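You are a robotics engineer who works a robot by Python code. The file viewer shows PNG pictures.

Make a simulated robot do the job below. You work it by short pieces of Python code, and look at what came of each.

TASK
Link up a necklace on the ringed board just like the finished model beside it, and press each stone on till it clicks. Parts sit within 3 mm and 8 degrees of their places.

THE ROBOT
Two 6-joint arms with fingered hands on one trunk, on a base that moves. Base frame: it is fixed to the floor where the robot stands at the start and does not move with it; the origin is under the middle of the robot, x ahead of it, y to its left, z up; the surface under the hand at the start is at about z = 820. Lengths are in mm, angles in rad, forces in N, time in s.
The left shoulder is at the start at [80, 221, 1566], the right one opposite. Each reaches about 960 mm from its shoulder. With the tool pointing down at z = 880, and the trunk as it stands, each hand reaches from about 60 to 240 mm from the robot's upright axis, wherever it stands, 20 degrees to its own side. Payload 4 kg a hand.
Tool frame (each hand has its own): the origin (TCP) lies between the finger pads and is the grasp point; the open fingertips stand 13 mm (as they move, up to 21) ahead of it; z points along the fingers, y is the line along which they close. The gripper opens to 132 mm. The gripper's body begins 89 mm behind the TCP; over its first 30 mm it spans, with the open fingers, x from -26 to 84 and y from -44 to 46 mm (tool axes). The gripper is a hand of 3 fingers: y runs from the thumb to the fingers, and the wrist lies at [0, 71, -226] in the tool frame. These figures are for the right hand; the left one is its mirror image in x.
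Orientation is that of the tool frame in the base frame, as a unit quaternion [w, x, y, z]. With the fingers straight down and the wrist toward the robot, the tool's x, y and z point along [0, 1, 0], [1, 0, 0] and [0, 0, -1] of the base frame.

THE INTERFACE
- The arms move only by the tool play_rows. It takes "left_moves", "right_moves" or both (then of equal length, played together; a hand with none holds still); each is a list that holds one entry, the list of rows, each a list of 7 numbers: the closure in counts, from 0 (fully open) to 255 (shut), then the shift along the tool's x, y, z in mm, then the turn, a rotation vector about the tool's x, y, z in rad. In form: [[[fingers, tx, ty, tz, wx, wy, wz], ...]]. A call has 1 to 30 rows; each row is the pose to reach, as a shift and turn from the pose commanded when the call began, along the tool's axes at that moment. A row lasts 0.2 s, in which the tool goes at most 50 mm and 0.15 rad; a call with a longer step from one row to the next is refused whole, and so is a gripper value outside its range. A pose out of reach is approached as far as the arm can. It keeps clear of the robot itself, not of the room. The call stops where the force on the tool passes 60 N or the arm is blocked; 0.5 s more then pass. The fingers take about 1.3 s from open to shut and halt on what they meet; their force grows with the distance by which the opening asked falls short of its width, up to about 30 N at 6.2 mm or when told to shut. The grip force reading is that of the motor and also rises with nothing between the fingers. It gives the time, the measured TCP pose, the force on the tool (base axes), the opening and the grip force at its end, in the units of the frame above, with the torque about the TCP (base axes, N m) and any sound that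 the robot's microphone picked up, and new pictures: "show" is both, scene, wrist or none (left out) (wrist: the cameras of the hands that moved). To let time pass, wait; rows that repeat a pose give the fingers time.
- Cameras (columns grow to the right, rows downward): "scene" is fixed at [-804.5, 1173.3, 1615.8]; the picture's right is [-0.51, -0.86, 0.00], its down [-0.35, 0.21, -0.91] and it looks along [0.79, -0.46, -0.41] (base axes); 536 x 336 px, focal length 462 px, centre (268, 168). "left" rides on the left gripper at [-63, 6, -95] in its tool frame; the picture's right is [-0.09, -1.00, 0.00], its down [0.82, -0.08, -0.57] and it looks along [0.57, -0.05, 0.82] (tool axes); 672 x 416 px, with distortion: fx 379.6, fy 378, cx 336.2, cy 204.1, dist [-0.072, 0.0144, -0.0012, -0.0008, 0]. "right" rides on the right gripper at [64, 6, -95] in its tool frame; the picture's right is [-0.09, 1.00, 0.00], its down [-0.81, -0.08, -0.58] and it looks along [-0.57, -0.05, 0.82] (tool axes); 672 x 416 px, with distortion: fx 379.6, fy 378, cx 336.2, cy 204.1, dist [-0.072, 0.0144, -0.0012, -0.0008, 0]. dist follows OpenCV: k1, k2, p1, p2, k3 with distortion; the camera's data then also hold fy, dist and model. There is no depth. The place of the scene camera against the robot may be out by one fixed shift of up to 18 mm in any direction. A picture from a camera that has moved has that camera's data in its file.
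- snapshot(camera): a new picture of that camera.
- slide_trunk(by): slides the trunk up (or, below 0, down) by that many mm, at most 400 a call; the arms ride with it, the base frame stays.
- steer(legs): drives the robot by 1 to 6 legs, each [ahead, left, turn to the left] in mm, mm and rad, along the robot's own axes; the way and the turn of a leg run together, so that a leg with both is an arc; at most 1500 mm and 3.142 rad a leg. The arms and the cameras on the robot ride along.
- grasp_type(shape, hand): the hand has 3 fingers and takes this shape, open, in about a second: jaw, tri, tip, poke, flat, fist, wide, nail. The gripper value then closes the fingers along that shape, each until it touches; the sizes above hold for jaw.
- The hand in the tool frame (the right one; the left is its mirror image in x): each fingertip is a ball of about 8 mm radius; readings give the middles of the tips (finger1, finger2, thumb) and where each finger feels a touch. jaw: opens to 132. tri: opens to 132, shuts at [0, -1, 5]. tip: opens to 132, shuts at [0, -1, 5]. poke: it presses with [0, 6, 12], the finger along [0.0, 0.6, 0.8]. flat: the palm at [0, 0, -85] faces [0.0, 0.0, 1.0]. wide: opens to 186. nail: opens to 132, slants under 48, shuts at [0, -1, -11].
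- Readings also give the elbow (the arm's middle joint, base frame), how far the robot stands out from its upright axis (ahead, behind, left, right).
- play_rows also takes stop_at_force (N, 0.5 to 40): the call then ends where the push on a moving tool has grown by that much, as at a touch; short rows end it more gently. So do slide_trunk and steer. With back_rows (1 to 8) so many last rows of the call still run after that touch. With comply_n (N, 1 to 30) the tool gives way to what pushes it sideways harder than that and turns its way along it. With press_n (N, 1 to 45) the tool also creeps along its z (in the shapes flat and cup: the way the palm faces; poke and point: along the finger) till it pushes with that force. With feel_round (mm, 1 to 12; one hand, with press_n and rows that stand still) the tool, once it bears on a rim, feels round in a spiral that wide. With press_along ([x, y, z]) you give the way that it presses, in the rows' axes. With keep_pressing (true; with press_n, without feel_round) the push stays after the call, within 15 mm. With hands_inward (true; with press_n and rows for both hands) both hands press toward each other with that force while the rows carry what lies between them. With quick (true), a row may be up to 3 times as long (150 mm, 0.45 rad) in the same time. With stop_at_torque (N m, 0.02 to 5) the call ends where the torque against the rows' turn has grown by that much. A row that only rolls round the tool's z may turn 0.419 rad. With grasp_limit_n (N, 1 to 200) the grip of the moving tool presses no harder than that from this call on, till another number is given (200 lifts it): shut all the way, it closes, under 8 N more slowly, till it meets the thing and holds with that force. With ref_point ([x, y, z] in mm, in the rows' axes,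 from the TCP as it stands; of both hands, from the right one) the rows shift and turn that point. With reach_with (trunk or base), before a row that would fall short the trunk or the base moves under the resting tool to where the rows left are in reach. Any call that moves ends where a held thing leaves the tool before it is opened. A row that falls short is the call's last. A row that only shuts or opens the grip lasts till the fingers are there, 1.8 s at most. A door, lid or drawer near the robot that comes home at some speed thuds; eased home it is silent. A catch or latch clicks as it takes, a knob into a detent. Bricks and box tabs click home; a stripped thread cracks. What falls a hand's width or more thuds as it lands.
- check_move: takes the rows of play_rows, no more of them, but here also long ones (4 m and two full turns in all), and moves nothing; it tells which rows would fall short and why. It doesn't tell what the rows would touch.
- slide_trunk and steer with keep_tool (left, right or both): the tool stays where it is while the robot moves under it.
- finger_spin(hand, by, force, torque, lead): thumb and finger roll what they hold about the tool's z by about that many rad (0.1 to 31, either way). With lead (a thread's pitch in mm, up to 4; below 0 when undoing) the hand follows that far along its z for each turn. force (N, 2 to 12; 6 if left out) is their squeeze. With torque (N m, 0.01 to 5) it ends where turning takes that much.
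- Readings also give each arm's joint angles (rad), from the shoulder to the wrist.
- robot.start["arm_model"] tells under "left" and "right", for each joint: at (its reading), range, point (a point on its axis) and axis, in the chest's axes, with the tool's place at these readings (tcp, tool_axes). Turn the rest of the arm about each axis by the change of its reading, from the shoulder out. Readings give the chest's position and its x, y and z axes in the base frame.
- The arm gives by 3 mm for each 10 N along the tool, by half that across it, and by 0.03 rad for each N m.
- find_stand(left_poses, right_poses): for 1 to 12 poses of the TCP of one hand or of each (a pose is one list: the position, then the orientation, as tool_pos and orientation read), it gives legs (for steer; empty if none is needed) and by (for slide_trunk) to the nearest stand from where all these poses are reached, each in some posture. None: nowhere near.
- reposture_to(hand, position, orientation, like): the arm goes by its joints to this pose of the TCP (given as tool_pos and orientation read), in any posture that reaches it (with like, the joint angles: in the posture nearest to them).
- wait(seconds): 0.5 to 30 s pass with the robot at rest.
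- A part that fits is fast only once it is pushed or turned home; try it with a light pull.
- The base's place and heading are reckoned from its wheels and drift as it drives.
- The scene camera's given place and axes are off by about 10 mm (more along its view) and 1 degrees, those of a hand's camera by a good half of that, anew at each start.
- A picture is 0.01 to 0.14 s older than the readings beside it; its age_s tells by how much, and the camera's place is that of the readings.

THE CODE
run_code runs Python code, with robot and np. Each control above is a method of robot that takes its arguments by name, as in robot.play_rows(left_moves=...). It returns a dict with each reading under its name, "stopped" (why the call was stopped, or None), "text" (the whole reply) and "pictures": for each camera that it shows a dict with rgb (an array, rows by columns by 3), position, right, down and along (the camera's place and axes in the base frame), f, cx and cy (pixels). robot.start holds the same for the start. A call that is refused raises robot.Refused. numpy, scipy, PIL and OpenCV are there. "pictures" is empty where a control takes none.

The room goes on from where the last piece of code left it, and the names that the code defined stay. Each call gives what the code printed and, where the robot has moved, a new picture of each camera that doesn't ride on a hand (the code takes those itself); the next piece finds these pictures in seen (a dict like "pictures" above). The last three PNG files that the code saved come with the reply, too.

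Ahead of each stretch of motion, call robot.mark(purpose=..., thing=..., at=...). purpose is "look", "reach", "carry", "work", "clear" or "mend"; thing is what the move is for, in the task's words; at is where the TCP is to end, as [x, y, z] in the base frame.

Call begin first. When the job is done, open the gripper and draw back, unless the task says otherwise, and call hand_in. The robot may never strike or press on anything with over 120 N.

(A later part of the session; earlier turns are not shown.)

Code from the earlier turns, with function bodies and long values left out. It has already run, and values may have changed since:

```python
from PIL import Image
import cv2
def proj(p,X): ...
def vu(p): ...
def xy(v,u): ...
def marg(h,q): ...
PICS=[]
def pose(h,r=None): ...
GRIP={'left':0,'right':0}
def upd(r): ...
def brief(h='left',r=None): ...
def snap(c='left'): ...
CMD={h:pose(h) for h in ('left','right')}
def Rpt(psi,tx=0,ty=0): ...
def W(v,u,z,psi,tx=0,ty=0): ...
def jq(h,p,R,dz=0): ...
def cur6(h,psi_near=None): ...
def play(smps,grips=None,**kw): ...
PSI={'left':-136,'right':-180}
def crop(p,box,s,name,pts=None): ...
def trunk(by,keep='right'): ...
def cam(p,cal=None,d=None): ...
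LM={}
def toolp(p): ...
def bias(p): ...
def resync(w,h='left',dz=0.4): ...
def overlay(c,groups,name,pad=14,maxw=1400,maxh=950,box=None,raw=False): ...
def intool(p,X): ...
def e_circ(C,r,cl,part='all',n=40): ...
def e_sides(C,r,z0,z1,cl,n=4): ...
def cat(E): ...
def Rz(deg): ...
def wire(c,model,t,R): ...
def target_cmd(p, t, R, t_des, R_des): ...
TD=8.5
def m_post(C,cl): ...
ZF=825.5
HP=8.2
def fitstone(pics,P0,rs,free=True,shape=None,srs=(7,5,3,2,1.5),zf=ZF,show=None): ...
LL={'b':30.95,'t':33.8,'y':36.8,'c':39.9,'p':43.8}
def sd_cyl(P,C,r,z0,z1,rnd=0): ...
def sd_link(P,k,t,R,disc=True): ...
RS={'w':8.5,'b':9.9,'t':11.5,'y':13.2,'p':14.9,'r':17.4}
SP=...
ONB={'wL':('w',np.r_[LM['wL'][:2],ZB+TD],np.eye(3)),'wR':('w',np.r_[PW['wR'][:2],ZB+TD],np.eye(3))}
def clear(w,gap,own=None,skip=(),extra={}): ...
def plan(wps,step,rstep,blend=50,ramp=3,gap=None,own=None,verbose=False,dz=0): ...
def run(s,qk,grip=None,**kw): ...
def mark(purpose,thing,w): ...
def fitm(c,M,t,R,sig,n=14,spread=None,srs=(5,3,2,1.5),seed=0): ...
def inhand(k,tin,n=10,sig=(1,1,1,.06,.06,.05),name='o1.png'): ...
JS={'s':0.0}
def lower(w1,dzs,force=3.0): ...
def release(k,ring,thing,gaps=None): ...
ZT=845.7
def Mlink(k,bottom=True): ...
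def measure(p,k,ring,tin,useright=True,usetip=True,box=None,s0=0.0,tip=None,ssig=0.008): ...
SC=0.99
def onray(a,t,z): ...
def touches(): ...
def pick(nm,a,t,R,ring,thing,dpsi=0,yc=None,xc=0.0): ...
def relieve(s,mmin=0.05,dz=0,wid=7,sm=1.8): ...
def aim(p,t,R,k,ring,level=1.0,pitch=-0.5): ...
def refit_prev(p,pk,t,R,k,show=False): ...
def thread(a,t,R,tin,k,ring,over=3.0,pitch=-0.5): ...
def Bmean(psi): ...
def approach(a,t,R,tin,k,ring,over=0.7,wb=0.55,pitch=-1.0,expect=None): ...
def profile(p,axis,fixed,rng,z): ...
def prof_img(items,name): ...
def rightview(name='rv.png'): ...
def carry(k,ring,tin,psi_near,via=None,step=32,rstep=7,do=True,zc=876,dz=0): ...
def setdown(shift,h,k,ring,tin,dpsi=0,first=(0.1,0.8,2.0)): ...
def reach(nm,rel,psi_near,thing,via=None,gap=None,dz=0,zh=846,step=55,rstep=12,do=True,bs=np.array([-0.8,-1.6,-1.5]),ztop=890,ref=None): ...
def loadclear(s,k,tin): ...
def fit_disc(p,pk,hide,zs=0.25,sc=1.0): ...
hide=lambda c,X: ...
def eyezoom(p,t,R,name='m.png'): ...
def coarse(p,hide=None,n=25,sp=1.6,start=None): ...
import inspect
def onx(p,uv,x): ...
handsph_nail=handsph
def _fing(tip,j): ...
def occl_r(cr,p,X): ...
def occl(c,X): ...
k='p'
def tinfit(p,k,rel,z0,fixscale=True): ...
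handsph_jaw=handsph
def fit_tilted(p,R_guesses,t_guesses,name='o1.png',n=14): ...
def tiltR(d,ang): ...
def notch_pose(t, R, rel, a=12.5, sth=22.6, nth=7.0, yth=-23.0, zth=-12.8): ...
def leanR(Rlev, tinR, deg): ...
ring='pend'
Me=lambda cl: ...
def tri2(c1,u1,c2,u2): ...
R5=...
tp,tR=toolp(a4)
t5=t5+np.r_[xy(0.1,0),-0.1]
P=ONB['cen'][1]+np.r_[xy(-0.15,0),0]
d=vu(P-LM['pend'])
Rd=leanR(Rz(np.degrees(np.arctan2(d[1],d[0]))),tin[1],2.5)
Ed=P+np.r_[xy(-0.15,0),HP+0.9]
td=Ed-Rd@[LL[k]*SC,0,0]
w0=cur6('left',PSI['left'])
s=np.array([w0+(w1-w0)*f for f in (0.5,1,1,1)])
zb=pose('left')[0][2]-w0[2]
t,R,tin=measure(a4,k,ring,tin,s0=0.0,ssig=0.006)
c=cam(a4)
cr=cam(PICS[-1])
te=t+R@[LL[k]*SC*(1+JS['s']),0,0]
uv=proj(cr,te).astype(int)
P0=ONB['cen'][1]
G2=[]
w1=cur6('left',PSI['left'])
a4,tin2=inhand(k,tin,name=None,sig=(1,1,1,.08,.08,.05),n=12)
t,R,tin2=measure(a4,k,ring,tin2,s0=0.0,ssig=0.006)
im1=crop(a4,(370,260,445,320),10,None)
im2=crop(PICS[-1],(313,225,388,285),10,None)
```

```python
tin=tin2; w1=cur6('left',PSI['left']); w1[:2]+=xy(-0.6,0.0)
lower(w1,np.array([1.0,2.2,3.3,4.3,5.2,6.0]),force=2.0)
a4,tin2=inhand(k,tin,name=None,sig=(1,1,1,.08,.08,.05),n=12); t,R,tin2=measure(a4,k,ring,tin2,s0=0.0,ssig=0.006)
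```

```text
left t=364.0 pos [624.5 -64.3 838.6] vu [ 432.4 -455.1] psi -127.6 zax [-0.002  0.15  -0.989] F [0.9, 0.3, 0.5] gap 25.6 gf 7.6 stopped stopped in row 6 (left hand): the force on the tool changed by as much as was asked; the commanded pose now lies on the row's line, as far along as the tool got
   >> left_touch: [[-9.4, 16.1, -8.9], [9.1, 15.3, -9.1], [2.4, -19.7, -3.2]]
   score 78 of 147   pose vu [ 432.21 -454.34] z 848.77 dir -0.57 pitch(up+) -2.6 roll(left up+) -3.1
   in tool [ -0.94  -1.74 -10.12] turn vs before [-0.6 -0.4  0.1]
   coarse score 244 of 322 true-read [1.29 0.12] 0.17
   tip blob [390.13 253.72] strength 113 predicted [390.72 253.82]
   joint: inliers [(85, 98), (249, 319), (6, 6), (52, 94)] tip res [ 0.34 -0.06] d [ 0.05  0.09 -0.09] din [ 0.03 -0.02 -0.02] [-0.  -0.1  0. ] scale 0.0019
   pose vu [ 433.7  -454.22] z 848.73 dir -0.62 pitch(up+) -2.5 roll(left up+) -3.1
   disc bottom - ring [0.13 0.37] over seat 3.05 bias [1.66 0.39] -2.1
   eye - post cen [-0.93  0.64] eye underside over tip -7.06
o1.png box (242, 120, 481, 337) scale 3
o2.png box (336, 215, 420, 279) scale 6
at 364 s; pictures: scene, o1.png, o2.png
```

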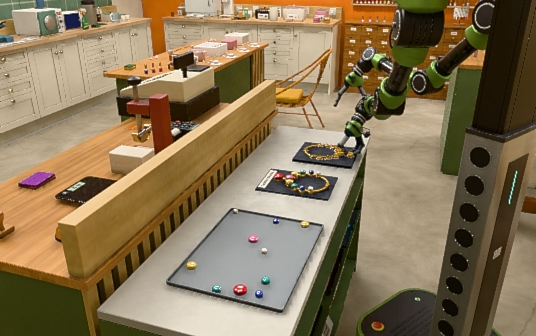

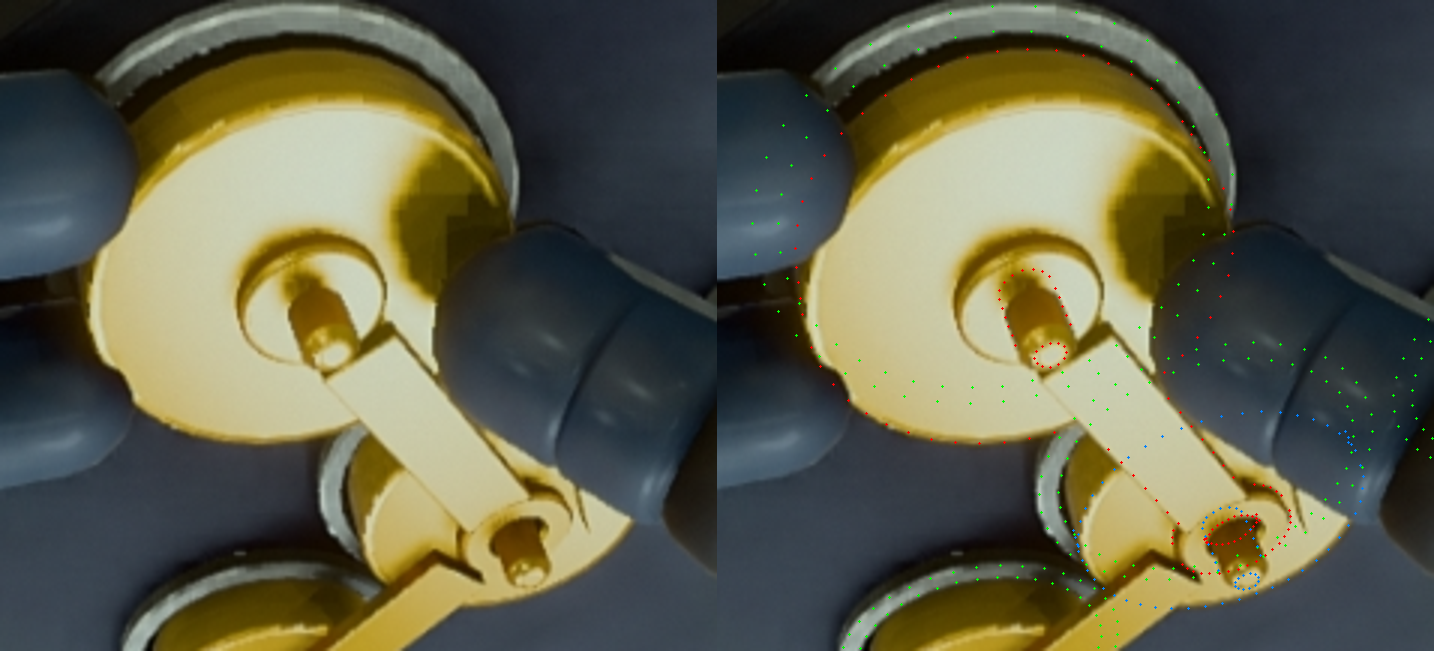

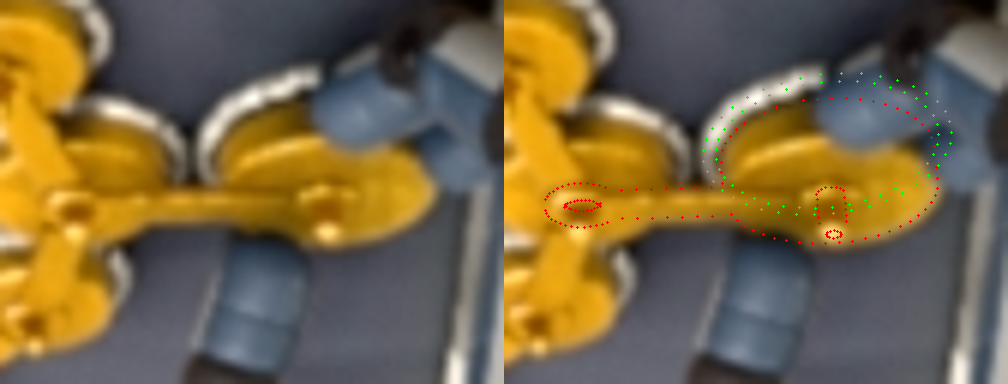

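```python
p=release(k,ring,'pendant link',gaps=(27,31,35))
```

```text
left t=365.1 pos [624.5 -64.2 838.8] vu [ 432.5 -455.1] psi -127.6 zax [ 0.     0.15  -0.989] F [-0.1, 0.4, 0.1] gap 34.2 gf 0.2 stopped None
   >> left_touch: [[-9.6, 20.7, -2.7], [6.9, 21.0, -2.6], -]
   coarse score 261 of 343 true-read [1.22 0.05] 0.19
   score 92 of 146   pose vu [ 434.21 -454.57] z 845.47 dir -0.87 pitch(up+) 0.6 roll(left up+) 1.3
   disc - ring [1.01 0.47] top over seat -0.23
o1.png box (245, 120, 455, 324) scale 3
   score 83 of 146   pose vu [ 434.15 -454.51] z 845.70 dir -1.07 pitch(up+) 0.0 roll(left up+) 0.0
o2.png box (335, 212, 419, 276) scale 6
at 365 s; pictures: scene, o1.png, o2.png
```

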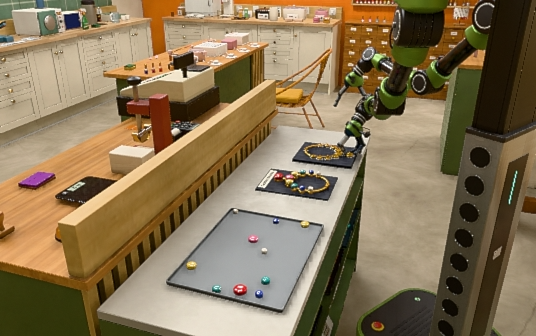

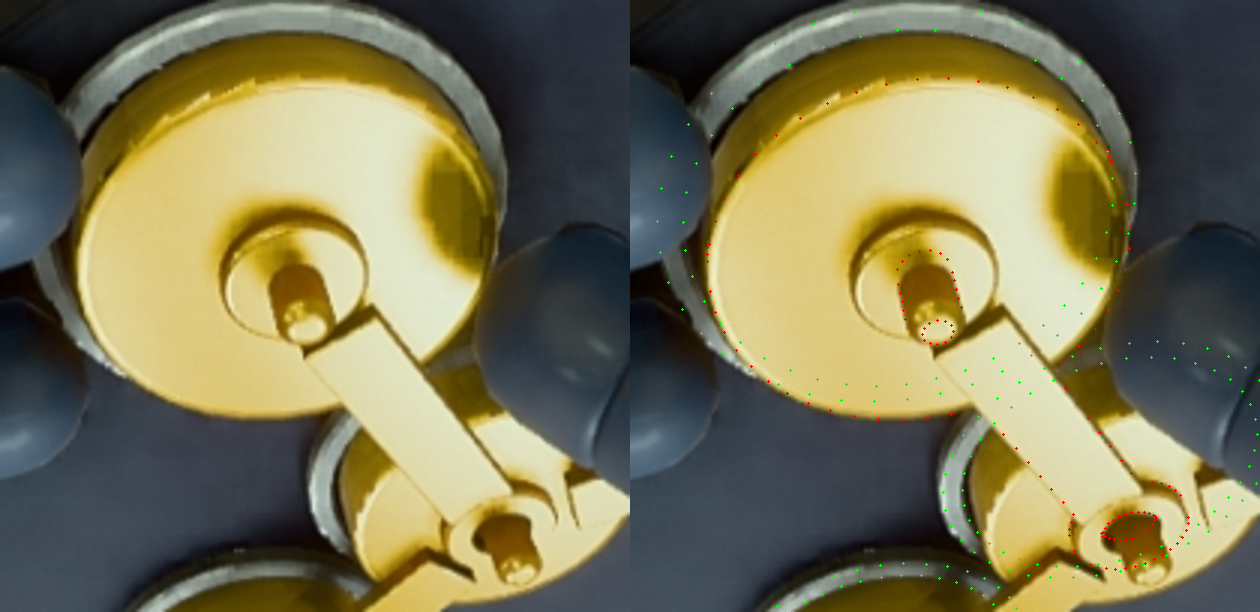

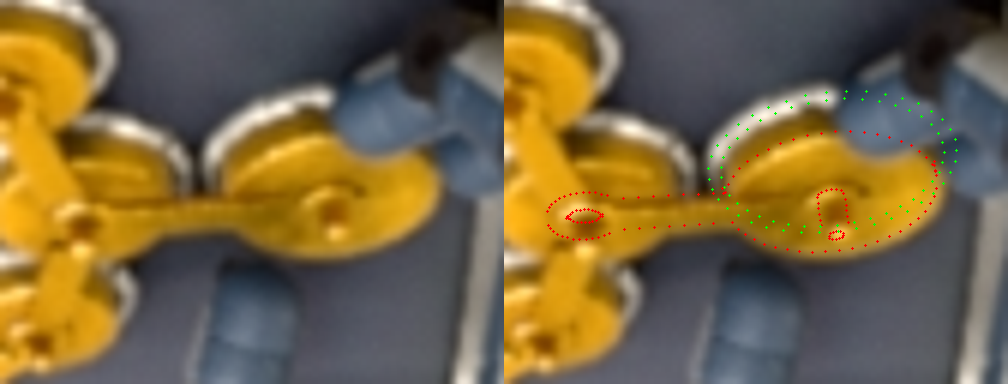

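```python
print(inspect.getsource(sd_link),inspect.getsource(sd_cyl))
SK={'wL':'w','wR':'w','bL':'b','bR':'b','tL':'t','tR':'t','yL':'y','yR':'y','cen':'p','pend':'r'}
ZE=ZT+2.0
def sd_stone(P,C,r,z0):
    d=np.linalg.norm(P[:,:2]-C[:2],axis=1); h=P[:,2]-z0; an=np.linspace(0,np.pi/2,10)
    prof=np.vstack([np.stack([r*np.cos(an),8.4+6.1*np.sin(an)],1),np.stack([np.full(8,r),np.linspace(0,8,8)],1)])
    D=np.sqrt((d[:,None]-prof[:,0])**2+(h[:,None]-prof[:,1])**2).min(1); ins=(h>0)&((d/r)**2+(np.maximum(h-8.4,0)/6.1)**2<1)
    return np.where(ins,-D,D)
def hand_at(C,r,ps,z0,shape,extra=3.0,dxy=(0,0)):
    # spheres of the hand round a stone standing at C, z0; fingers opened by extra on each side
    s_=np.sqrt((r+7.3)**2-144); span=s_+r+7.3+2*extra; f=handsph_jaw if shape=='jaw' else handsph_nail
    S=f(span-(16.4 if shape=='jaw' else 15.7)); yf=S[0,1]; zt=(14.5 if shape=='jaw' else -2.4)
    R=Rpt(ps); p=np.r_[C[:2],z0+zt]-R@[dxy[0],yf-s_-extra+dxy[1],0]; return p,p+S[:,:3]@R.T,S[:,3]
def board_clear(ring,ps,shape,filled,extra=2.0,sink=1.0):
    p,P,rad=hand_at(ONB[ring][1],RS[SK[ring]],ps,ZE-sink,shape,extra); D={}
    for nm,(k_,t,R) in ONB.items(): D[nm]=(sd_link(P,k_,t,R)-rad).min()
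    for nm in filled:
        if nm!=ring: D['S'+nm]=(sd_stone(P,ONB[nm][1],RS[SK[nm]],ZE)-rad).min()
    D.pop(ring); o=min(D,key=D.get); return p,D[o],o
def m_at(p,ps,dz):
    q=jq('left',p,Rpt(ps),dz); return -9 if q is None else marg('left',q)
for shape in ('jaw','nail'):
  print(shape)
  for ring in SK:
    o=[]
    for ps in (-135,-150,-165,-180,-195,-210,-225,105,90,75,60,45,30):
        p,d1,n1=board_clear(ring,ps,shape,list(SK)); _,d0,n0=board_clear(ring,ps,shape,[]); m=min(m_at(p,ps,-40),m_at(p+[0,0,25],ps,-40))
        o.append('%d:%s%.0f/%.0f'%(ps,'' if m>0.08 else 'X',d0,d1))
    print('  ',ring,' '.join(o))
```

```text
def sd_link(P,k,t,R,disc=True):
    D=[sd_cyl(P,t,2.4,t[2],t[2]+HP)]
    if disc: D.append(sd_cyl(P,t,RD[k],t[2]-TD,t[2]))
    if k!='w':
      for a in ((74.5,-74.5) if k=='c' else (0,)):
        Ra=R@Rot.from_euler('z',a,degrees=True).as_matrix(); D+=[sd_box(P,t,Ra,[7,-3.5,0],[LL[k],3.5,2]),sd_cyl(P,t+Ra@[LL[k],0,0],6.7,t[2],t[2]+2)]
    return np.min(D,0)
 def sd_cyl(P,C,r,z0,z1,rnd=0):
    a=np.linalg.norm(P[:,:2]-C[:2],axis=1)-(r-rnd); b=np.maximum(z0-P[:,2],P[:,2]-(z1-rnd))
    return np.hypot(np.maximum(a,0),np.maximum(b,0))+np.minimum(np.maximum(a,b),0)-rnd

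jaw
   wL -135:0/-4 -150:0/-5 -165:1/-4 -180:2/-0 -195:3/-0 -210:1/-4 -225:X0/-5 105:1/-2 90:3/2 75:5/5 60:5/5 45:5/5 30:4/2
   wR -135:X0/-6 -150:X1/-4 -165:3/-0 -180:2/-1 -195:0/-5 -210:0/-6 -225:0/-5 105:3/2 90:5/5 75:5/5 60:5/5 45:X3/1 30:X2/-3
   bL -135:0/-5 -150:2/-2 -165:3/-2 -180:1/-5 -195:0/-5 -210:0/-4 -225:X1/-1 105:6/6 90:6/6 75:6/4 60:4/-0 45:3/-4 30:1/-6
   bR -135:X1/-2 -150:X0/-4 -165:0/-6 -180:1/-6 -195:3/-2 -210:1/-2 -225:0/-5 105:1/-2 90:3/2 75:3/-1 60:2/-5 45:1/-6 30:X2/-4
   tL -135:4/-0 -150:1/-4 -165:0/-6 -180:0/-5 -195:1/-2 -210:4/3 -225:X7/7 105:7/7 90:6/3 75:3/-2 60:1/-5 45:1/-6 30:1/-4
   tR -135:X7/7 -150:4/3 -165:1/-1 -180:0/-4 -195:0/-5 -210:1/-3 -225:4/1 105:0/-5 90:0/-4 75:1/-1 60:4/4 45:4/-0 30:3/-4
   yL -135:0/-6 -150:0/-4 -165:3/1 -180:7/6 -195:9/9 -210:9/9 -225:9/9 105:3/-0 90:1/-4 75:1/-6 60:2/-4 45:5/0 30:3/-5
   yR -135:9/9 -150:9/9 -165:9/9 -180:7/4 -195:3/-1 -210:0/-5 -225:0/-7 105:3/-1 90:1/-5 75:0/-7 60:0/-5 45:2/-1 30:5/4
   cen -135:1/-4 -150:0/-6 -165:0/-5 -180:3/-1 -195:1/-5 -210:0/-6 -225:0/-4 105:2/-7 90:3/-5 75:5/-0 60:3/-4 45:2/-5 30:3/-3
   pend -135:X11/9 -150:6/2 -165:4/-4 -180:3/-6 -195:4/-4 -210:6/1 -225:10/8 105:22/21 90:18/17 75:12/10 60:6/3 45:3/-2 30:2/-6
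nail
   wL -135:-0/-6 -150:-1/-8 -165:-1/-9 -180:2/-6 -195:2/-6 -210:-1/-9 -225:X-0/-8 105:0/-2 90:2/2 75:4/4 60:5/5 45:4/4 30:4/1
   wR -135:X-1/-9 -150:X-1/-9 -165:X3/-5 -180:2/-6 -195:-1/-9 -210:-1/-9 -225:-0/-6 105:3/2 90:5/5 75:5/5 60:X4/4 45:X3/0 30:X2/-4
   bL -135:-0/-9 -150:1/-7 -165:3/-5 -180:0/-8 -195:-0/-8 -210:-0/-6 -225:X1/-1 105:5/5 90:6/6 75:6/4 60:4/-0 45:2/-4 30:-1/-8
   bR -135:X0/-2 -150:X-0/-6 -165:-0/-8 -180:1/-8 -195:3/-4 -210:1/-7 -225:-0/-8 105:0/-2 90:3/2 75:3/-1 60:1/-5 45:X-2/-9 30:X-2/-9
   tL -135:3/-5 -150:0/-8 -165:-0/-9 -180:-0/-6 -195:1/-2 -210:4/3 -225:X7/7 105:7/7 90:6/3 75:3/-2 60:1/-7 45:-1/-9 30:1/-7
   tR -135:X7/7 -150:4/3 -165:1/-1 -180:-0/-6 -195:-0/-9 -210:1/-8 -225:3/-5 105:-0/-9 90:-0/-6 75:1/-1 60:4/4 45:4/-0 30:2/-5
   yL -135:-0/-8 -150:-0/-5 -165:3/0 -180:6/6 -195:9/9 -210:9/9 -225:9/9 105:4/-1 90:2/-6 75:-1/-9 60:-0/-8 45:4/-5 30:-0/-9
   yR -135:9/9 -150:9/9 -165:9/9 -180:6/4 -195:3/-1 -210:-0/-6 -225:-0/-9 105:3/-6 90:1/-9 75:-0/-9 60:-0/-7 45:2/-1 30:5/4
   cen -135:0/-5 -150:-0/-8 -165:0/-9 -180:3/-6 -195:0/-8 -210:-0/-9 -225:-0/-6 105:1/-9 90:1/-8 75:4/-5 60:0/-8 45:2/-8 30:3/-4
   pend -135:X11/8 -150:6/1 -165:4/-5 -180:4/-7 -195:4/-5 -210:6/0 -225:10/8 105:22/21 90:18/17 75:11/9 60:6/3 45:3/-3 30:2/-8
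at 365 s; pictures: none, as the robot has not moved
```

```python
def stone_views(nm,maxn=4):
    C=np.r_[SP[nm],ZF+7]; L=[]
    for p in PICS:
        if p.get('cam')!='left' or 'tips' not in p: continue
        c=cam(p); d=(C-c['position'])@c['along']
        if d<40: continue
        uv=proj(c,C); rp=RS[nm[0]]*380/d*1.3
        if uv[0]<rp or uv[0]>672-rp or uv[1]<rp or uv[1]>416-rp: continue
        an=np.linspace(0,6.28,8); 
        if occl(c,C+np.stack([np.cos(an),np.sin(an),0*an],1)*RS[nm[0]]).any(): continue
        e=C-c['position']; L.append((d,p['id'],np.degrees(np.arcsin(-e[2]/np.linalg.norm(e))),uv,rp))
    return sorted(L,key=lambda x:x[0])
ims=[]
for nm in ('w1','w2','b1','p','y2','r','t1','y1'):
    L=stone_views(nm); print(nm,[(l[1],round(l[0]),round(l[2])) for l in L[:8]])
    L2=[l for l in L if l[2]<50] or L; l=L2[0]; uv,rp=l[3],l[4]*1.15; b=(uv[0]-rp,uv[1]-rp,uv[0]+rp,uv[1]+rp); b=tuple(int(x) for x in b)
    ims.append(cv2.resize(crop(PICS[l[1]],b,6,None),(380,380),interpolation=cv2.INTER_CUBIC)[::-1,::-1])
Image.fromarray(np.vstack([np.hstack(ims[:4]),np.hstack(ims[4:])])).save('o1.png')
```

```text
w1 [(88, 93, 54), (89, 97, 54), (191, 168, 32), (198, 172, 28), (149, 187, 26), (147, 188, 26), (24, 227, 27), (177, 230, 32)]
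w2 [(76, 127, 34), (13, 131, 38), (15, 132, 38), (75, 143, 42), (10, 149, 46), (14, 153, 44), (187, 158, 46), (133, 177, 30)]
b1 [(193, 85, 61), (195, 85, 61), (24, 140, 49), (31, 157, 38), (23, 160, 57), (21, 161, 57), (8, 299, 49)]
p [(177, 145, 49), (178, 146, 49), (12, 166, 31), (16, 167, 31), (11, 170, 32), (10, 187, 38), (20, 200, 30), (9, 301, 59)]
y2 [(57, 172, 30), (172, 251, 67), (9, 341, 38), (8, 385, 33)]
r [(123, 182, 30)]
t1 [(8, 258, 50)]
y1 [(8, 243, 58), (9, 246, 65)]
at 365 s; pictures: o1.png
```

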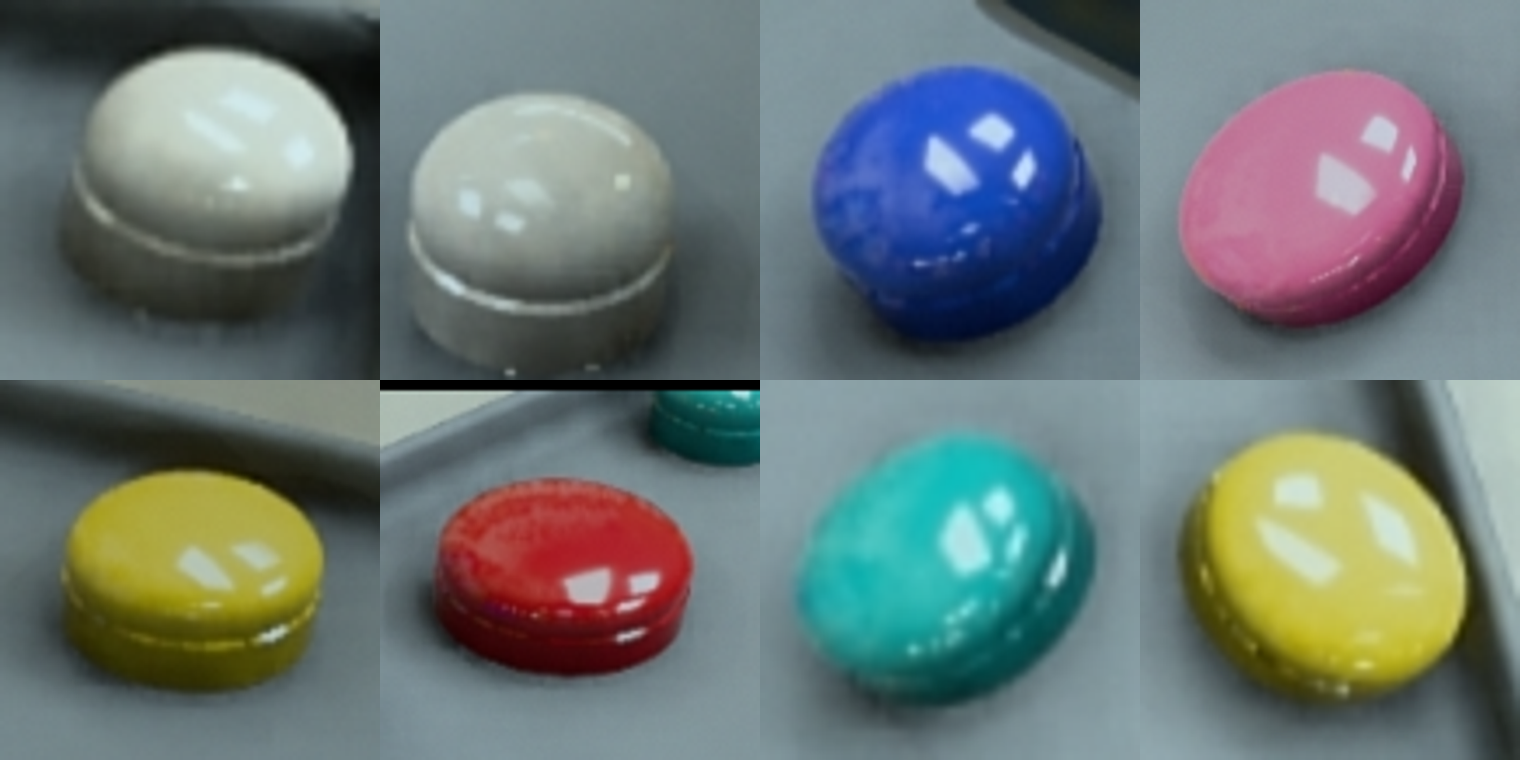

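```python
def m_stone(cl,rs,hs,re,hz,cz,n=48,bottom=True):
    hs=6.3; E=[e_sides([0,0],rs,1.0,hs-1.0,cl,4)]
    if bottom: E.append(e_circ([0,0,0.3],rs-0.05,cl,'near',n))
    k_=re/cz; o=(cl-[0,0,hz])*[1,1,k_]; d=np.linalg.norm(o); e=o/d; a=np.cross(e,[0,0,1.]); a/=np.linalg.norm(a); b_=np.cross(a,e)
    an=np.linspace(0,2*np.pi,n,endpoint=False); rr_=re*np.sqrt(1-(re/d)**2)
    X=e*re*re/d+rr_*(np.cos(an)[:,None]*a+np.sin(an)[:,None]*b_); T=-np.sin(an)[:,None]*a+np.cos(an)[:,None]*b_
    m=np.sin(an)>-0.05; E.append((X[m]/[1,1,k_]+[0,0,hz],T[m]/[1,1,k_]))
    return cat(E)
SHW=[]
for nm,ids in (('w2',(76,13,15,75,10,187)),('p',(177,12,16,11,10,9)),('y2',(57,172)),('r',(123,)),('b1',(193,24,31,23)),('w1',(88,191,198,149))):
    print(nm,end=' '); sh=[]; x=fitstone([PICS[i] for i in ids],vu(SP[nm]),RS[nm[0]],shape=(10,4.6),show=sh); SHW+=sh[:3]
SHW=SHW[:15]; SHW+= [np.zeros_like(SHW[0])]*(15-len(SHW))
Image.fromarray(np.vstack([np.hstack(SHW[i:i+5]) for i in (0,5,10)])).save('o1.png')
```

```text
w2 stone vu [538.6 340.4] rs 8.46 re-rs 0.12 hz 10.08 cz 5.41 top 15.5 med 0.27 n 189 offs [-0.2 -1.7 -0.   0.9 -0.5 -0.6  0.3 -0.7  0.1  0.7  0.4  1.3]
p stone vu [594.8 292. ] rs 15.31 re-rs -0.11 hz 7.96 cz 6.07 top 14.0 med 0.12 n 325 offs [-0.2  0.5  0.5  1.  -0.2 -0.1 -0.  -0.3 -0.1 -0.7  0.  -0.4]
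y2 stone vu [709.6 474.7] rs 13.53 re-rs -0.06 hz 8.27 cz 5.74 top 14.0 med 0.12 n 108 offs [-0.1 -0.4  0.1  0.4]
r stone vu [541.4 527.2] rs 17.79 re-rs -0.11 hz 8.04 cz 6.29 top 14.3 med 0.11 n 53 offs [-0.  0.]
b1 stone vu [562.3 167.9] rs 10.27 re-rs -0.22 hz 8.43 cz 5.28 top 13.7 med 0.19 n 192 offs [ 0.3  0.5 -0.1 -0.2 -0.4 -0.3  0.3  0.1]
w1 stone vu [714.5 151.3] rs 8.91 re-rs -0.12 hz 8.41 cz 5.37 top 13.8 med 0.12 n 184 offs [ 0.1 -0.1  0.2 -0.  -0.1 -0.7 -0.1  0.8]
at 365 s; pictures: o1.png
```

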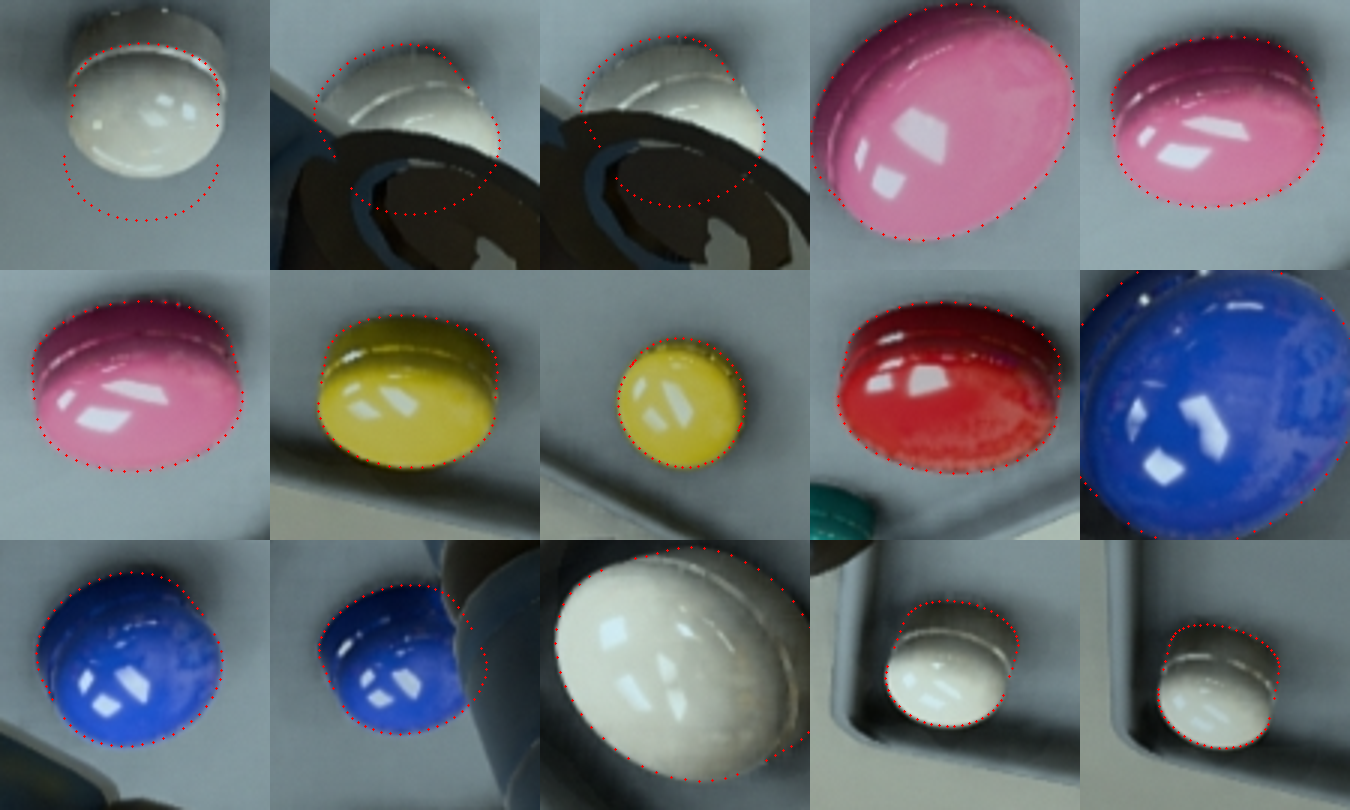

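```python
RS.update(w=8.8,b=10.2,t=11.8,y=13.5,p=15.2,r=17.7); CZ=dict(w=5.4,b=5.4,t=5.6,y=5.75,p=5.9,r=6.1)
SP.update(w1=xy(714.5,151.3),w2=xy(537.5,340.5),y2=xy(709.6,474.7),r=xy(541.4,527.2),p=xy(594.8,292.0),b1=xy(562.3,167.9))
def tray_clear(nm,ps,shape='jaw',extra=3.0,dxy=(0,0),skip=()):
    p,P,rad=hand_at(SP[nm],RS[nm[0]],ps,ZF,shape,extra,dxy); D={}
    for n2,C in SP.items():
        if n2!=nm and n2 not in skip: D[n2]=(sd_stone(P,C,RS[n2[0]],ZF)-rad).min()
    V=np.array([vu(x) for x in P]); a_=np.min([np.abs(V[:,1]-139),np.abs(V[:,1]-568.5),np.abs(V[:,0]-411.1),np.abs(V[:,0]-740.5)],0)-2.5
    D['rim']=(np.hypot(np.maximum(a_,0),np.maximum(P[:,2]-833.2,0))-rad).min(); o=min(D,key=D.get); return p,D[o],o
for dz in (-45,-60):
  print('dz',dz)
  for nm in SP:
    o=[]
    for ps in (-60,-75,-90,-105,-120,-135,-150,-165,180,165,150,135,120):
        p,d1,n1=tray_clear(nm,ps); q=jq('left',p,Rpt(ps),dz); m=min(m_at(p,ps,dz),m_at(p+[0,0,45],ps,dz))
        if m>0.05: o.append('%d%s:%.2f(%.0f)'%(ps,'+' if q[6]>0 else '-',m,d1))
    print('  ',nm,' '.join(o))
  for ring,pss in (('yR',(-135,-150,-165,-180,30)),('cen',(-180,75)),('pend',(-150,-215,95)),('tR',(-140,-150,60)),('tL',(-210,-215,100)),('yL',(-180,-195,-210,105,45)),('bL',(95,)),('bR',(90,)),('wL',(70,)),('wR',(80,))):
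    o=[]
    for ps in pss:
        p,d1,n1=board_clear(ring,ps,'jaw',list(SK)); o.append('%d: %.2f %.2f %.2f'%(ps,m_at(p,ps,dz),m_at(p+[0,0,15],ps,dz),m_at(p+[0,0,35],ps,dz)))
    print('  ',ring,' | '.join(o))
```

```text
dz -45
   w1 -60-:0.07(-5) -75-:0.20(-7) -90-:0.35(-7) -105-:0.49(-7) -120-:0.53(-5) -135-:0.46(-4) -150-:0.17(-5) 180+:0.17(-7) 165+:0.46(-6) 150+:0.53(-5) 135+:0.49(-5) 120+:0.35(-5)
   w2 -60-:0.27(27) -75-:0.42(27) -90-:0.56(30) -105-:0.47(35) -120-:0.19(38) -150+:0.14(47) -165+:0.43(42) 180+:0.42(35) 165+:0.40(30) 150+:0.29(27) 135+:0.14(27)
   b1 -75-:0.15(-0) -90-:0.31(2) -105-:0.46(-0) -120-:0.58(-1) -135-:0.31(-1) 180+:0.33(6) 165+:0.59(11) 150+:0.45(8) 135+:0.30(4) 120+:0.14(1)
   b2 -60-:0.35(12) -75-:0.33(13) -90-:0.31(12) -105-:0.17(12) -135+:0.19(15) -150+:0.18(12) -165+:0.15(9) 180+:0.13(9) 165+:0.12(11) 150+:0.12(15) 135+:0.13(13) 120+:0.06(13)
   t1 -60-:0.42(15) -75-:0.40(12) -90-:0.38(12) -105-:0.23(15) -135+:0.11(24) -150+:0.23(26) -165+:0.21(31) 180+:0.19(26) 165+:0.17(21) 150+:0.17(16) 135+:0.10(13)
   t2 -75-:0.09(-5) -90-:0.17(-5) -105-:0.22(-5) -150+:0.22(3) -165+:0.17(7) 180+:0.08(2)
   y1 -75-:0.16(-7) -90-:0.33(-7) -105-:0.50(-7) -120-:0.54(-5) -135-:0.24(-6) -165+:0.16(-7) 180+:0.47(-4) 165+:0.54(1) 150+:0.38(-4) 135+:0.21(-5)
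   y2 -120-:0.11(8) -150+:0.12(-0) -165+:0.07(-2)
   p -60-:0.19(29) -75-:0.34(36) -90-:0.49(43) -105-:0.62(51) -120-:0.36(54) -135-:0.06(48) -165+:0.26(35) 180+:0.54(29) 165+:0.53(26) 150+:0.39(26) 135+:0.24(27) 120+:0.09(26)
   r -60-:0.26(6) -75-:0.32(3) -90-:0.36(2) -105-:0.27(3) -135+:0.11(10) -150+:0.26(8) -165+:0.24(9) 180+:0.22(11) 165+:0.21(8) 150+:0.14(7)
   yR -135: 0.21 0.18 0.13 | -150: 0.33 0.30 0.26 | -165: 0.38 0.40 0.39 | -180: 0.43 0.45 0.47 | 30: 0.33 0.30 0.25
   cen -180: 0.52 0.53 0.49 | 75: 0.54 0.56 0.59
   pend -150: 0.21 0.17 0.13 | -215: 0.44 0.43 0.41 | 95: 0.33 0.32 0.30
   tR -140: 0.13 0.17 0.22 | -150: 0.19 0.23 0.27 | 60: 0.32 0.35 0.38
   tL -210: 0.32 0.30 0.29 | -215: 0.22 0.21 0.19 | 100: 0.45 0.43 0.41
   yL -180: 0.56 0.53 0.48 | -195: 0.61 0.63 0.61 | -210: 0.40 0.38 0.36 | 105: 0.27 0.26 0.25 | 45: 0.33 0.30 0.26
   bL 95: 0.60 0.59 0.57
   bR 90: 0.33 0.35 0.38
   wL 70: 0.50 0.49 0.44
   wR 80: 0.24 0.27 0.31
dz -60
   w1 -75-:0.17(-7) -90-:0.32(-7) -105-:0.46(-7) -120-:0.55(-5) -135-:0.44(-4) -150-:0.16(-5) 180+:0.16(-7) 165+:0.44(-6) 150+:0.55(-5) 135+:0.46(-5) 120+:0.32(-5)
   w2 -60-:0.24(27) -75-:0.38(27) -90-:0.52(30) -105-:0.45(35) -120-:0.18(38) -150+:0.13(47) -165+:0.41(42) 180+:0.42(35) 165+:0.40(30) 150+:0.26(27) 135+:0.11(27)
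   b1 -75-:0.12(-0) -90-:0.27(2) -105-:0.43(-0) -120-:0.56(-1) -135-:0.29(-1) 180+:0.31(6) 165+:0.55(11) 150+:0.42(8) 135+:0.26(4) 120+:0.11(1)
   b2 -60-:0.35(12) -75-:0.33(13) -90-:0.31(12) -105-:0.16(12) -135+:0.18(15) -150+:0.18(12) -165+:0.15(9) 180+:0.13(9) 165+:0.12(11) 150+:0.12(15) 135+:0.13(13)
   t1 -60-:0.42(15) -75-:0.40(12) -90-:0.38(12) -105-:0.22(15) -135+:0.10(24) -150+:0.23(26) -165+:0.21(31) 180+:0.19(26) 165+:0.17(21) 150+:0.17(16) 135+:0.07(13)
   t2 -75-:0.14(-5) -90-:0.21(-5) -105-:0.25(-5) -150+:0.25(3) -165+:0.21(7) 180+:0.14(2)
   y1 -75-:0.13(-7) -90-:0.30(-7) -105-:0.46(-7) -120-:0.52(-5) -135-:0.23(-6) -165+:0.15(-7) 180+:0.45(-4) 165+:0.50(1) 150+:0.34(-4) 135+:0.17(-5)
   y2 -105-:0.10(14) -120-:0.15(8) -150+:0.15(-0) -165+:0.13(-2)
   p -60-:0.16(29) -75-:0.31(36) -90-:0.45(43) -105-:0.58(51) -120-:0.34(54) -135-:0.06(48) -165+:0.25(35) 180+:0.52(29) 165+:0.50(26) 150+:0.36(26) 135+:0.21(27) 120+:0.06(26)
   r -60-:0.29(6) -75-:0.34(3) -90-:0.38(2) -105-:0.26(3) -135+:0.10(10) -150+:0.26(8) -165+:0.24(9) 180+:0.22(11) 165+:0.21(8) 150+:0.18(7) 135+:0.07(4)
   yR -135: 0.18 0.14 0.09 | -150: 0.30 0.27 0.22 | -165: 0.40 0.40 0.36 | -180: 0.45 0.47 0.49 | 30: 0.30 0.27 0.22
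   cen -180: 0.53 0.50 0.46 | 75: 0.56 0.58 0.56
   pend -150: 0.17 0.14 0.10 | -215: 0.43 0.41 0.39 | 95: 0.32 0.30 0.29
   tR -140: 0.17 0.21 0.23 | -150: 0.23 0.26 0.29 | 60: 0.35 0.37 0.40
   tL -210: 0.30 0.29 0.28 | -215: 0.21 0.20 0.18 | 100: 0.43 0.42 0.40
   yL -180: 0.53 0.50 0.45 | -195: 0.63 0.63 0.58 | -210: 0.38 0.37 0.35 | 105: 0.26 0.25 0.23 | 45: 0.30 0.27 0.23
   bL 95: 0.59 0.57 0.55
   bR 90: 0.35 0.37 0.40
   wL 70: 0.49 0.45 0.41
   wR 80: 0.27 0.30 0.33
at 365 s; pictures: none, as the robot has not moved
```

```python
def Mst(kd): return lambda cl:m_stone(cl,RS[kd],6.,RS[kd]-0.1,8.25,CZ[kd])
def ys_of(r): s_=np.sqrt((r+7.3)**2-144); return (s_+r+7.3)/2-s_-0.8
def gap_of(r,extra=3.0): return np.sqrt((r+7.3)**2-144)+r+7.3+2*extra-16.4
def stone_w(C,r,ps,z,bs): return np.r_[np.array([C[0],C[1],z])-Rpt(ps)@[0,ys_of(r),0]-bs,ps,0,0]
print({kd:(round(ys_of(r),1),round(gap_of(r),1)) for kd,r in RS.items()})
# re-sync my record of the commanded pose with what the pictures showed
b0=bias(PICS[-2]); print(vu(b0[0]),b0[0][2],b0[1],vu(Bmean(-128)))
w=cur6('left',PSI['left']); w[:2]+=xy(1.6+1.0,0.35+1.1); w[3]+=0.3; CMD['left']=(w[:3],Rpt(*w[3:])); PSI['left']=w[3]
w0=cur6('left',PSI['left']); ps=-112; wg=stone_w(SP['y2'],RS['y'],ps,878+55,Bmean(ps))
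up=w0.copy(); up[2]=866; up[:2]+=xy(0.5,1.5); up[4]=6
wps=[up,W(455,-350,884,-140,3),W(540,-80,897,-137),W(640,250,918,-118),wg]
s,m,qk=plan(wps,step=48,rstep=8,blend=25,ramp=4,gap=36,verbose=True); print(qk); print([clear(x,36,own='pend')[0] for x in s[:6]])
```

```text
{'w': (np.float64(1.9), np.float64(16.4)), 'b': (np.float64(1.6), np.float64(19.8)), 't': (np.float64(1.3), np.float64(23.6)), 'y': (np.float64(1.1), np.float64(27.4)), 'p': (np.float64(0.9), np.float64(31.1)), 'r': (np.float64(0.7), np.float64(36.5))}
[1.56974391 0.36767045] -1.762539501439619 [ 0.31641105  0.42066972 -0.09070609] [-1.00795047 -1.09665631]
[ 435. -454.] [ 844. -128.    8.    1.] [-0.69  0.6   0.    0.79 -0.7  -1.86 -1.  ] 0.15
[ 436. -452.] [ 859. -128.    7.    1.] [-0.68  0.56  0.    0.91 -0.7  -1.9  -1.06] 0.1
[ 441. -424.] [ 871. -131.    5.    0.] [-0.65  0.44  0.    1.15 -0.73 -1.93 -1.21] 0.08
[ 449. -381.] [ 879. -136.    4.    0.] [-0.6   0.3   0.    1.39 -0.76 -1.9  -1.38] 0.11
[ 460. -335.] [ 885. -140.    3.    0.] [-0.53  0.18  0.    1.57 -0.77 -1.86 -1.52] 0.15
[ 474. -290.] [ 887. -139.    2.    0.] [-0.45  0.09  0.    1.69 -0.76 -1.83 -1.6 ] 0.18
[ 488. -245.] [ 889. -139.    2.    0.] [-0.35  0.02  0.    1.78 -0.75 -1.79 -1.67] 0.22
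[ 502. -200.] [ 891. -138.    1.    0.] [-0.24 -0.05  0.    1.86 -0.73 -1.73 -1.76] 0.28
[ 516. -155.] [ 893. -138.    1.    0.] [-0.11 -0.1   0.    1.92 -0.71 -1.66 -1.85] 0.34
[ 531. -110.] [ 896. -137.    0.    0.] [ 0.03 -0.13  0.    1.96 -0.67 -1.59 -1.95] 0.42
[545. -65.] [ 898. -136.    0.    0.] [ 0.17 -0.14  0.    1.99 -0.63 -1.53 -2.05] 0.48
[558. -19.] [ 901. -134.    0.    0.] [ 0.31 -0.14  0.    1.99 -0.6  -1.48 -2.13] 0.53
[572.  26.] [ 904. -131.    0.    0.] [ 0.45 -0.12  0.    1.98 -0.57 -1.44 -2.21] 0.57
[586.  71.] [ 907. -128.    0.    0.] [ 0.58 -0.08  0.    1.95 -0.53 -1.4  -2.28] 0.6
[599. 116.] [ 909. -126.    0.    0.] [ 0.7  -0.03  0.    1.9  -0.5  -1.37 -2.35] 0.63
[613. 161.] [ 912. -123.    0.    0.] [ 0.8   0.04  0.    1.84 -0.47 -1.35 -2.4 ] 0.6
[627. 206.] [ 915. -121.    0.    0.] [ 0.9   0.11  0.    1.76 -0.45 -1.32 -2.44] 0.56
[641. 252.] [ 918. -118.    0.    0.] [ 0.98  0.19  0.    1.66 -0.43 -1.29 -2.47] 0.53
[655. 297.] [ 921. -117.    0.    0.] [ 1.05  0.28  0.    1.55 -0.41 -1.25 -2.5 ] 0.5
[669. 342.] [ 924. -116.    0.    0.] [ 1.11  0.38  0.    1.41 -0.39 -1.21 -2.53] 0.47
[683. 387.] [ 927. -114.    0.    0.] [ 1.16  0.49  0.    1.25 -0.38 -1.14 -2.54] 0.45
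[696. 429.] [ 930. -113.    0.    0.] [ 1.21  0.61  0.    1.06 -0.37 -1.07 -2.54] 0.36
[705. 460.] [ 932. -112.    0.    0.] [ 1.24  0.71  0.    0.89 -0.38 -1.   -2.52] 0.27
[710. 474.] [ 934. -112.    0.    0.] [ 1.25  0.77  0.    0.79 -0.39 -0.96 -2.51] 0.22
[711. 477.] [ 934. -112.    0.    0.] [ 1.25  0.78  0.    0.77 -0.39 -0.95 -2.51] 0.21
  audit: n 25 min margin 0.08 at 2 max joint step 0.24
   rows 25 margin 0.08 max step 47 mm 0.093 rad
   least clearance ('Bpend', 1.2) at row 0
   over the model z>= 887.0
False
[('Bpend', 13.9), ('Bpend', 17.4), ('Bpend', 18.2), ('Bpend', 44.1), ('ByL', 64.2), ('BtL', 84.4)]
at 365 s; pictures: none, as the robot has not moved
```

```python
mark('reach','yellow stone',np.r_[wg[:2],840]); run(s,qk)
r=upd(robot.grasp_type(shape='jaw',hand='left')); GRIP['left']=0.; handsph=handsph_jaw
trunk(-55)
def look_stone(nm,name='o1.png'):
    kd=nm[0]; a=snap('left'); c=cam(a); t,R=fitm(c,Mst(kd),np.r_[SP[nm],ZF],np.eye(3),sig=(3,3,.5,.001,.001,.001),n=20); t=onray(a,t+[0,0,6],ZF+6+0.5*(t[2]-ZF))-[0,0,6]
    Dt=intool(a,t); SP[nm]=t[:2].copy(); b_=bias(a); print('   stone vu',vu(t).round(1),'in tool',Dt.round(2),'bias',vu(b_[0]).round(1),b_[0][2].round(1),b_[1].round(2))
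    G_=[wire(c,Mst(kd),t,np.eye(3))]; O=[]
    for n2,C in SP.items():
        C=np.r_[C,ZF]
        if n2!=nm and (C-c['position'])@c['along']>50 and (np.abs(proj(c,C)-[336,208])<[380,250]).all(): O.append(wire(c,Mst(n2[0]),C,np.eye(3)))
    overlay(c,G_+([np.vstack(O)] if O else []),name,box=(0,0,672,416)); return a,t,Dt
a,t,Dt=look_stone('y2'); rr=rightview('o2.png')
```

```text
left t=371.4 pos [229.3 821.7 933.7] vu [708.7 474.8] psi -112.1 zax [ 0.003  0.005 -1.   ] F [-0.2, -0.5, 0.2] gap 34.5 gf 0.1 stopped None
trunk [-644.0, 196.0] [98.2, -88.1, 1390.6] None
left t=373.8 pos [228.3 823.  879.9] vu [708.8 476.5] psi -112.1 zax [ 0.004  0.003 -1.   ] F [-0.3, 1.0, -1.3] gap 131.6 gf 0.0 stopped None
right t=373.8 pos [ 818.1 -221.2  990.8] vu [ 477.4 -700.2] psi -179.8 zax [-0.173  0.195 -0.966] F [-0.4, 0.6, -0.1] gap 132.0 gf 0.1 stopped None
   score 46 of 53   pose vu [710.59 475.36] z 825.76 dir -40.59 pitch(up+) 0.0 roll(left up+) 0.0
   stone vu [710.6 475.3] in tool [ 0.8  -0.36 53.21] bias [-1.1 -1.6] 0.1 [-0.04  0.03  0.25]
o1.png box (0, 0, 672, 416) scale 2
wL tip res px [-0.45  3.9 ] if seated [ 2.3 10.8] strength 51
wR tip res px [-0.66  0.27] if seated [0.6 0.6] strength 92
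bR tip res px [ 0.47 -0.52] if seated [ 0.2 -0.9] strength 83
tR tip res px [-0.2   0.21] if seated [ 0.2 -0.3] strength 81
bL tip res px [-0.11  1.89] if seated [0.7 5.6] strength 55
tL tip res px [0.05 0.17] if seated [-0.2  0.7] strength 57
yR tip res px [-1.15  1.68] if seated [1.2 2.5] strength 59
yL tip res px [-0.02  0.06] if seated [0.3 0.5] strength 73
cen tip res px [0.21 0.29] if seated [ 0.8 -0. ] strength 83
pend tip res px [ 0.18 -0.02] if seated [0.8 0.5] strength 58
at 374 s; pictures: scene, o1.png, o2.png
```

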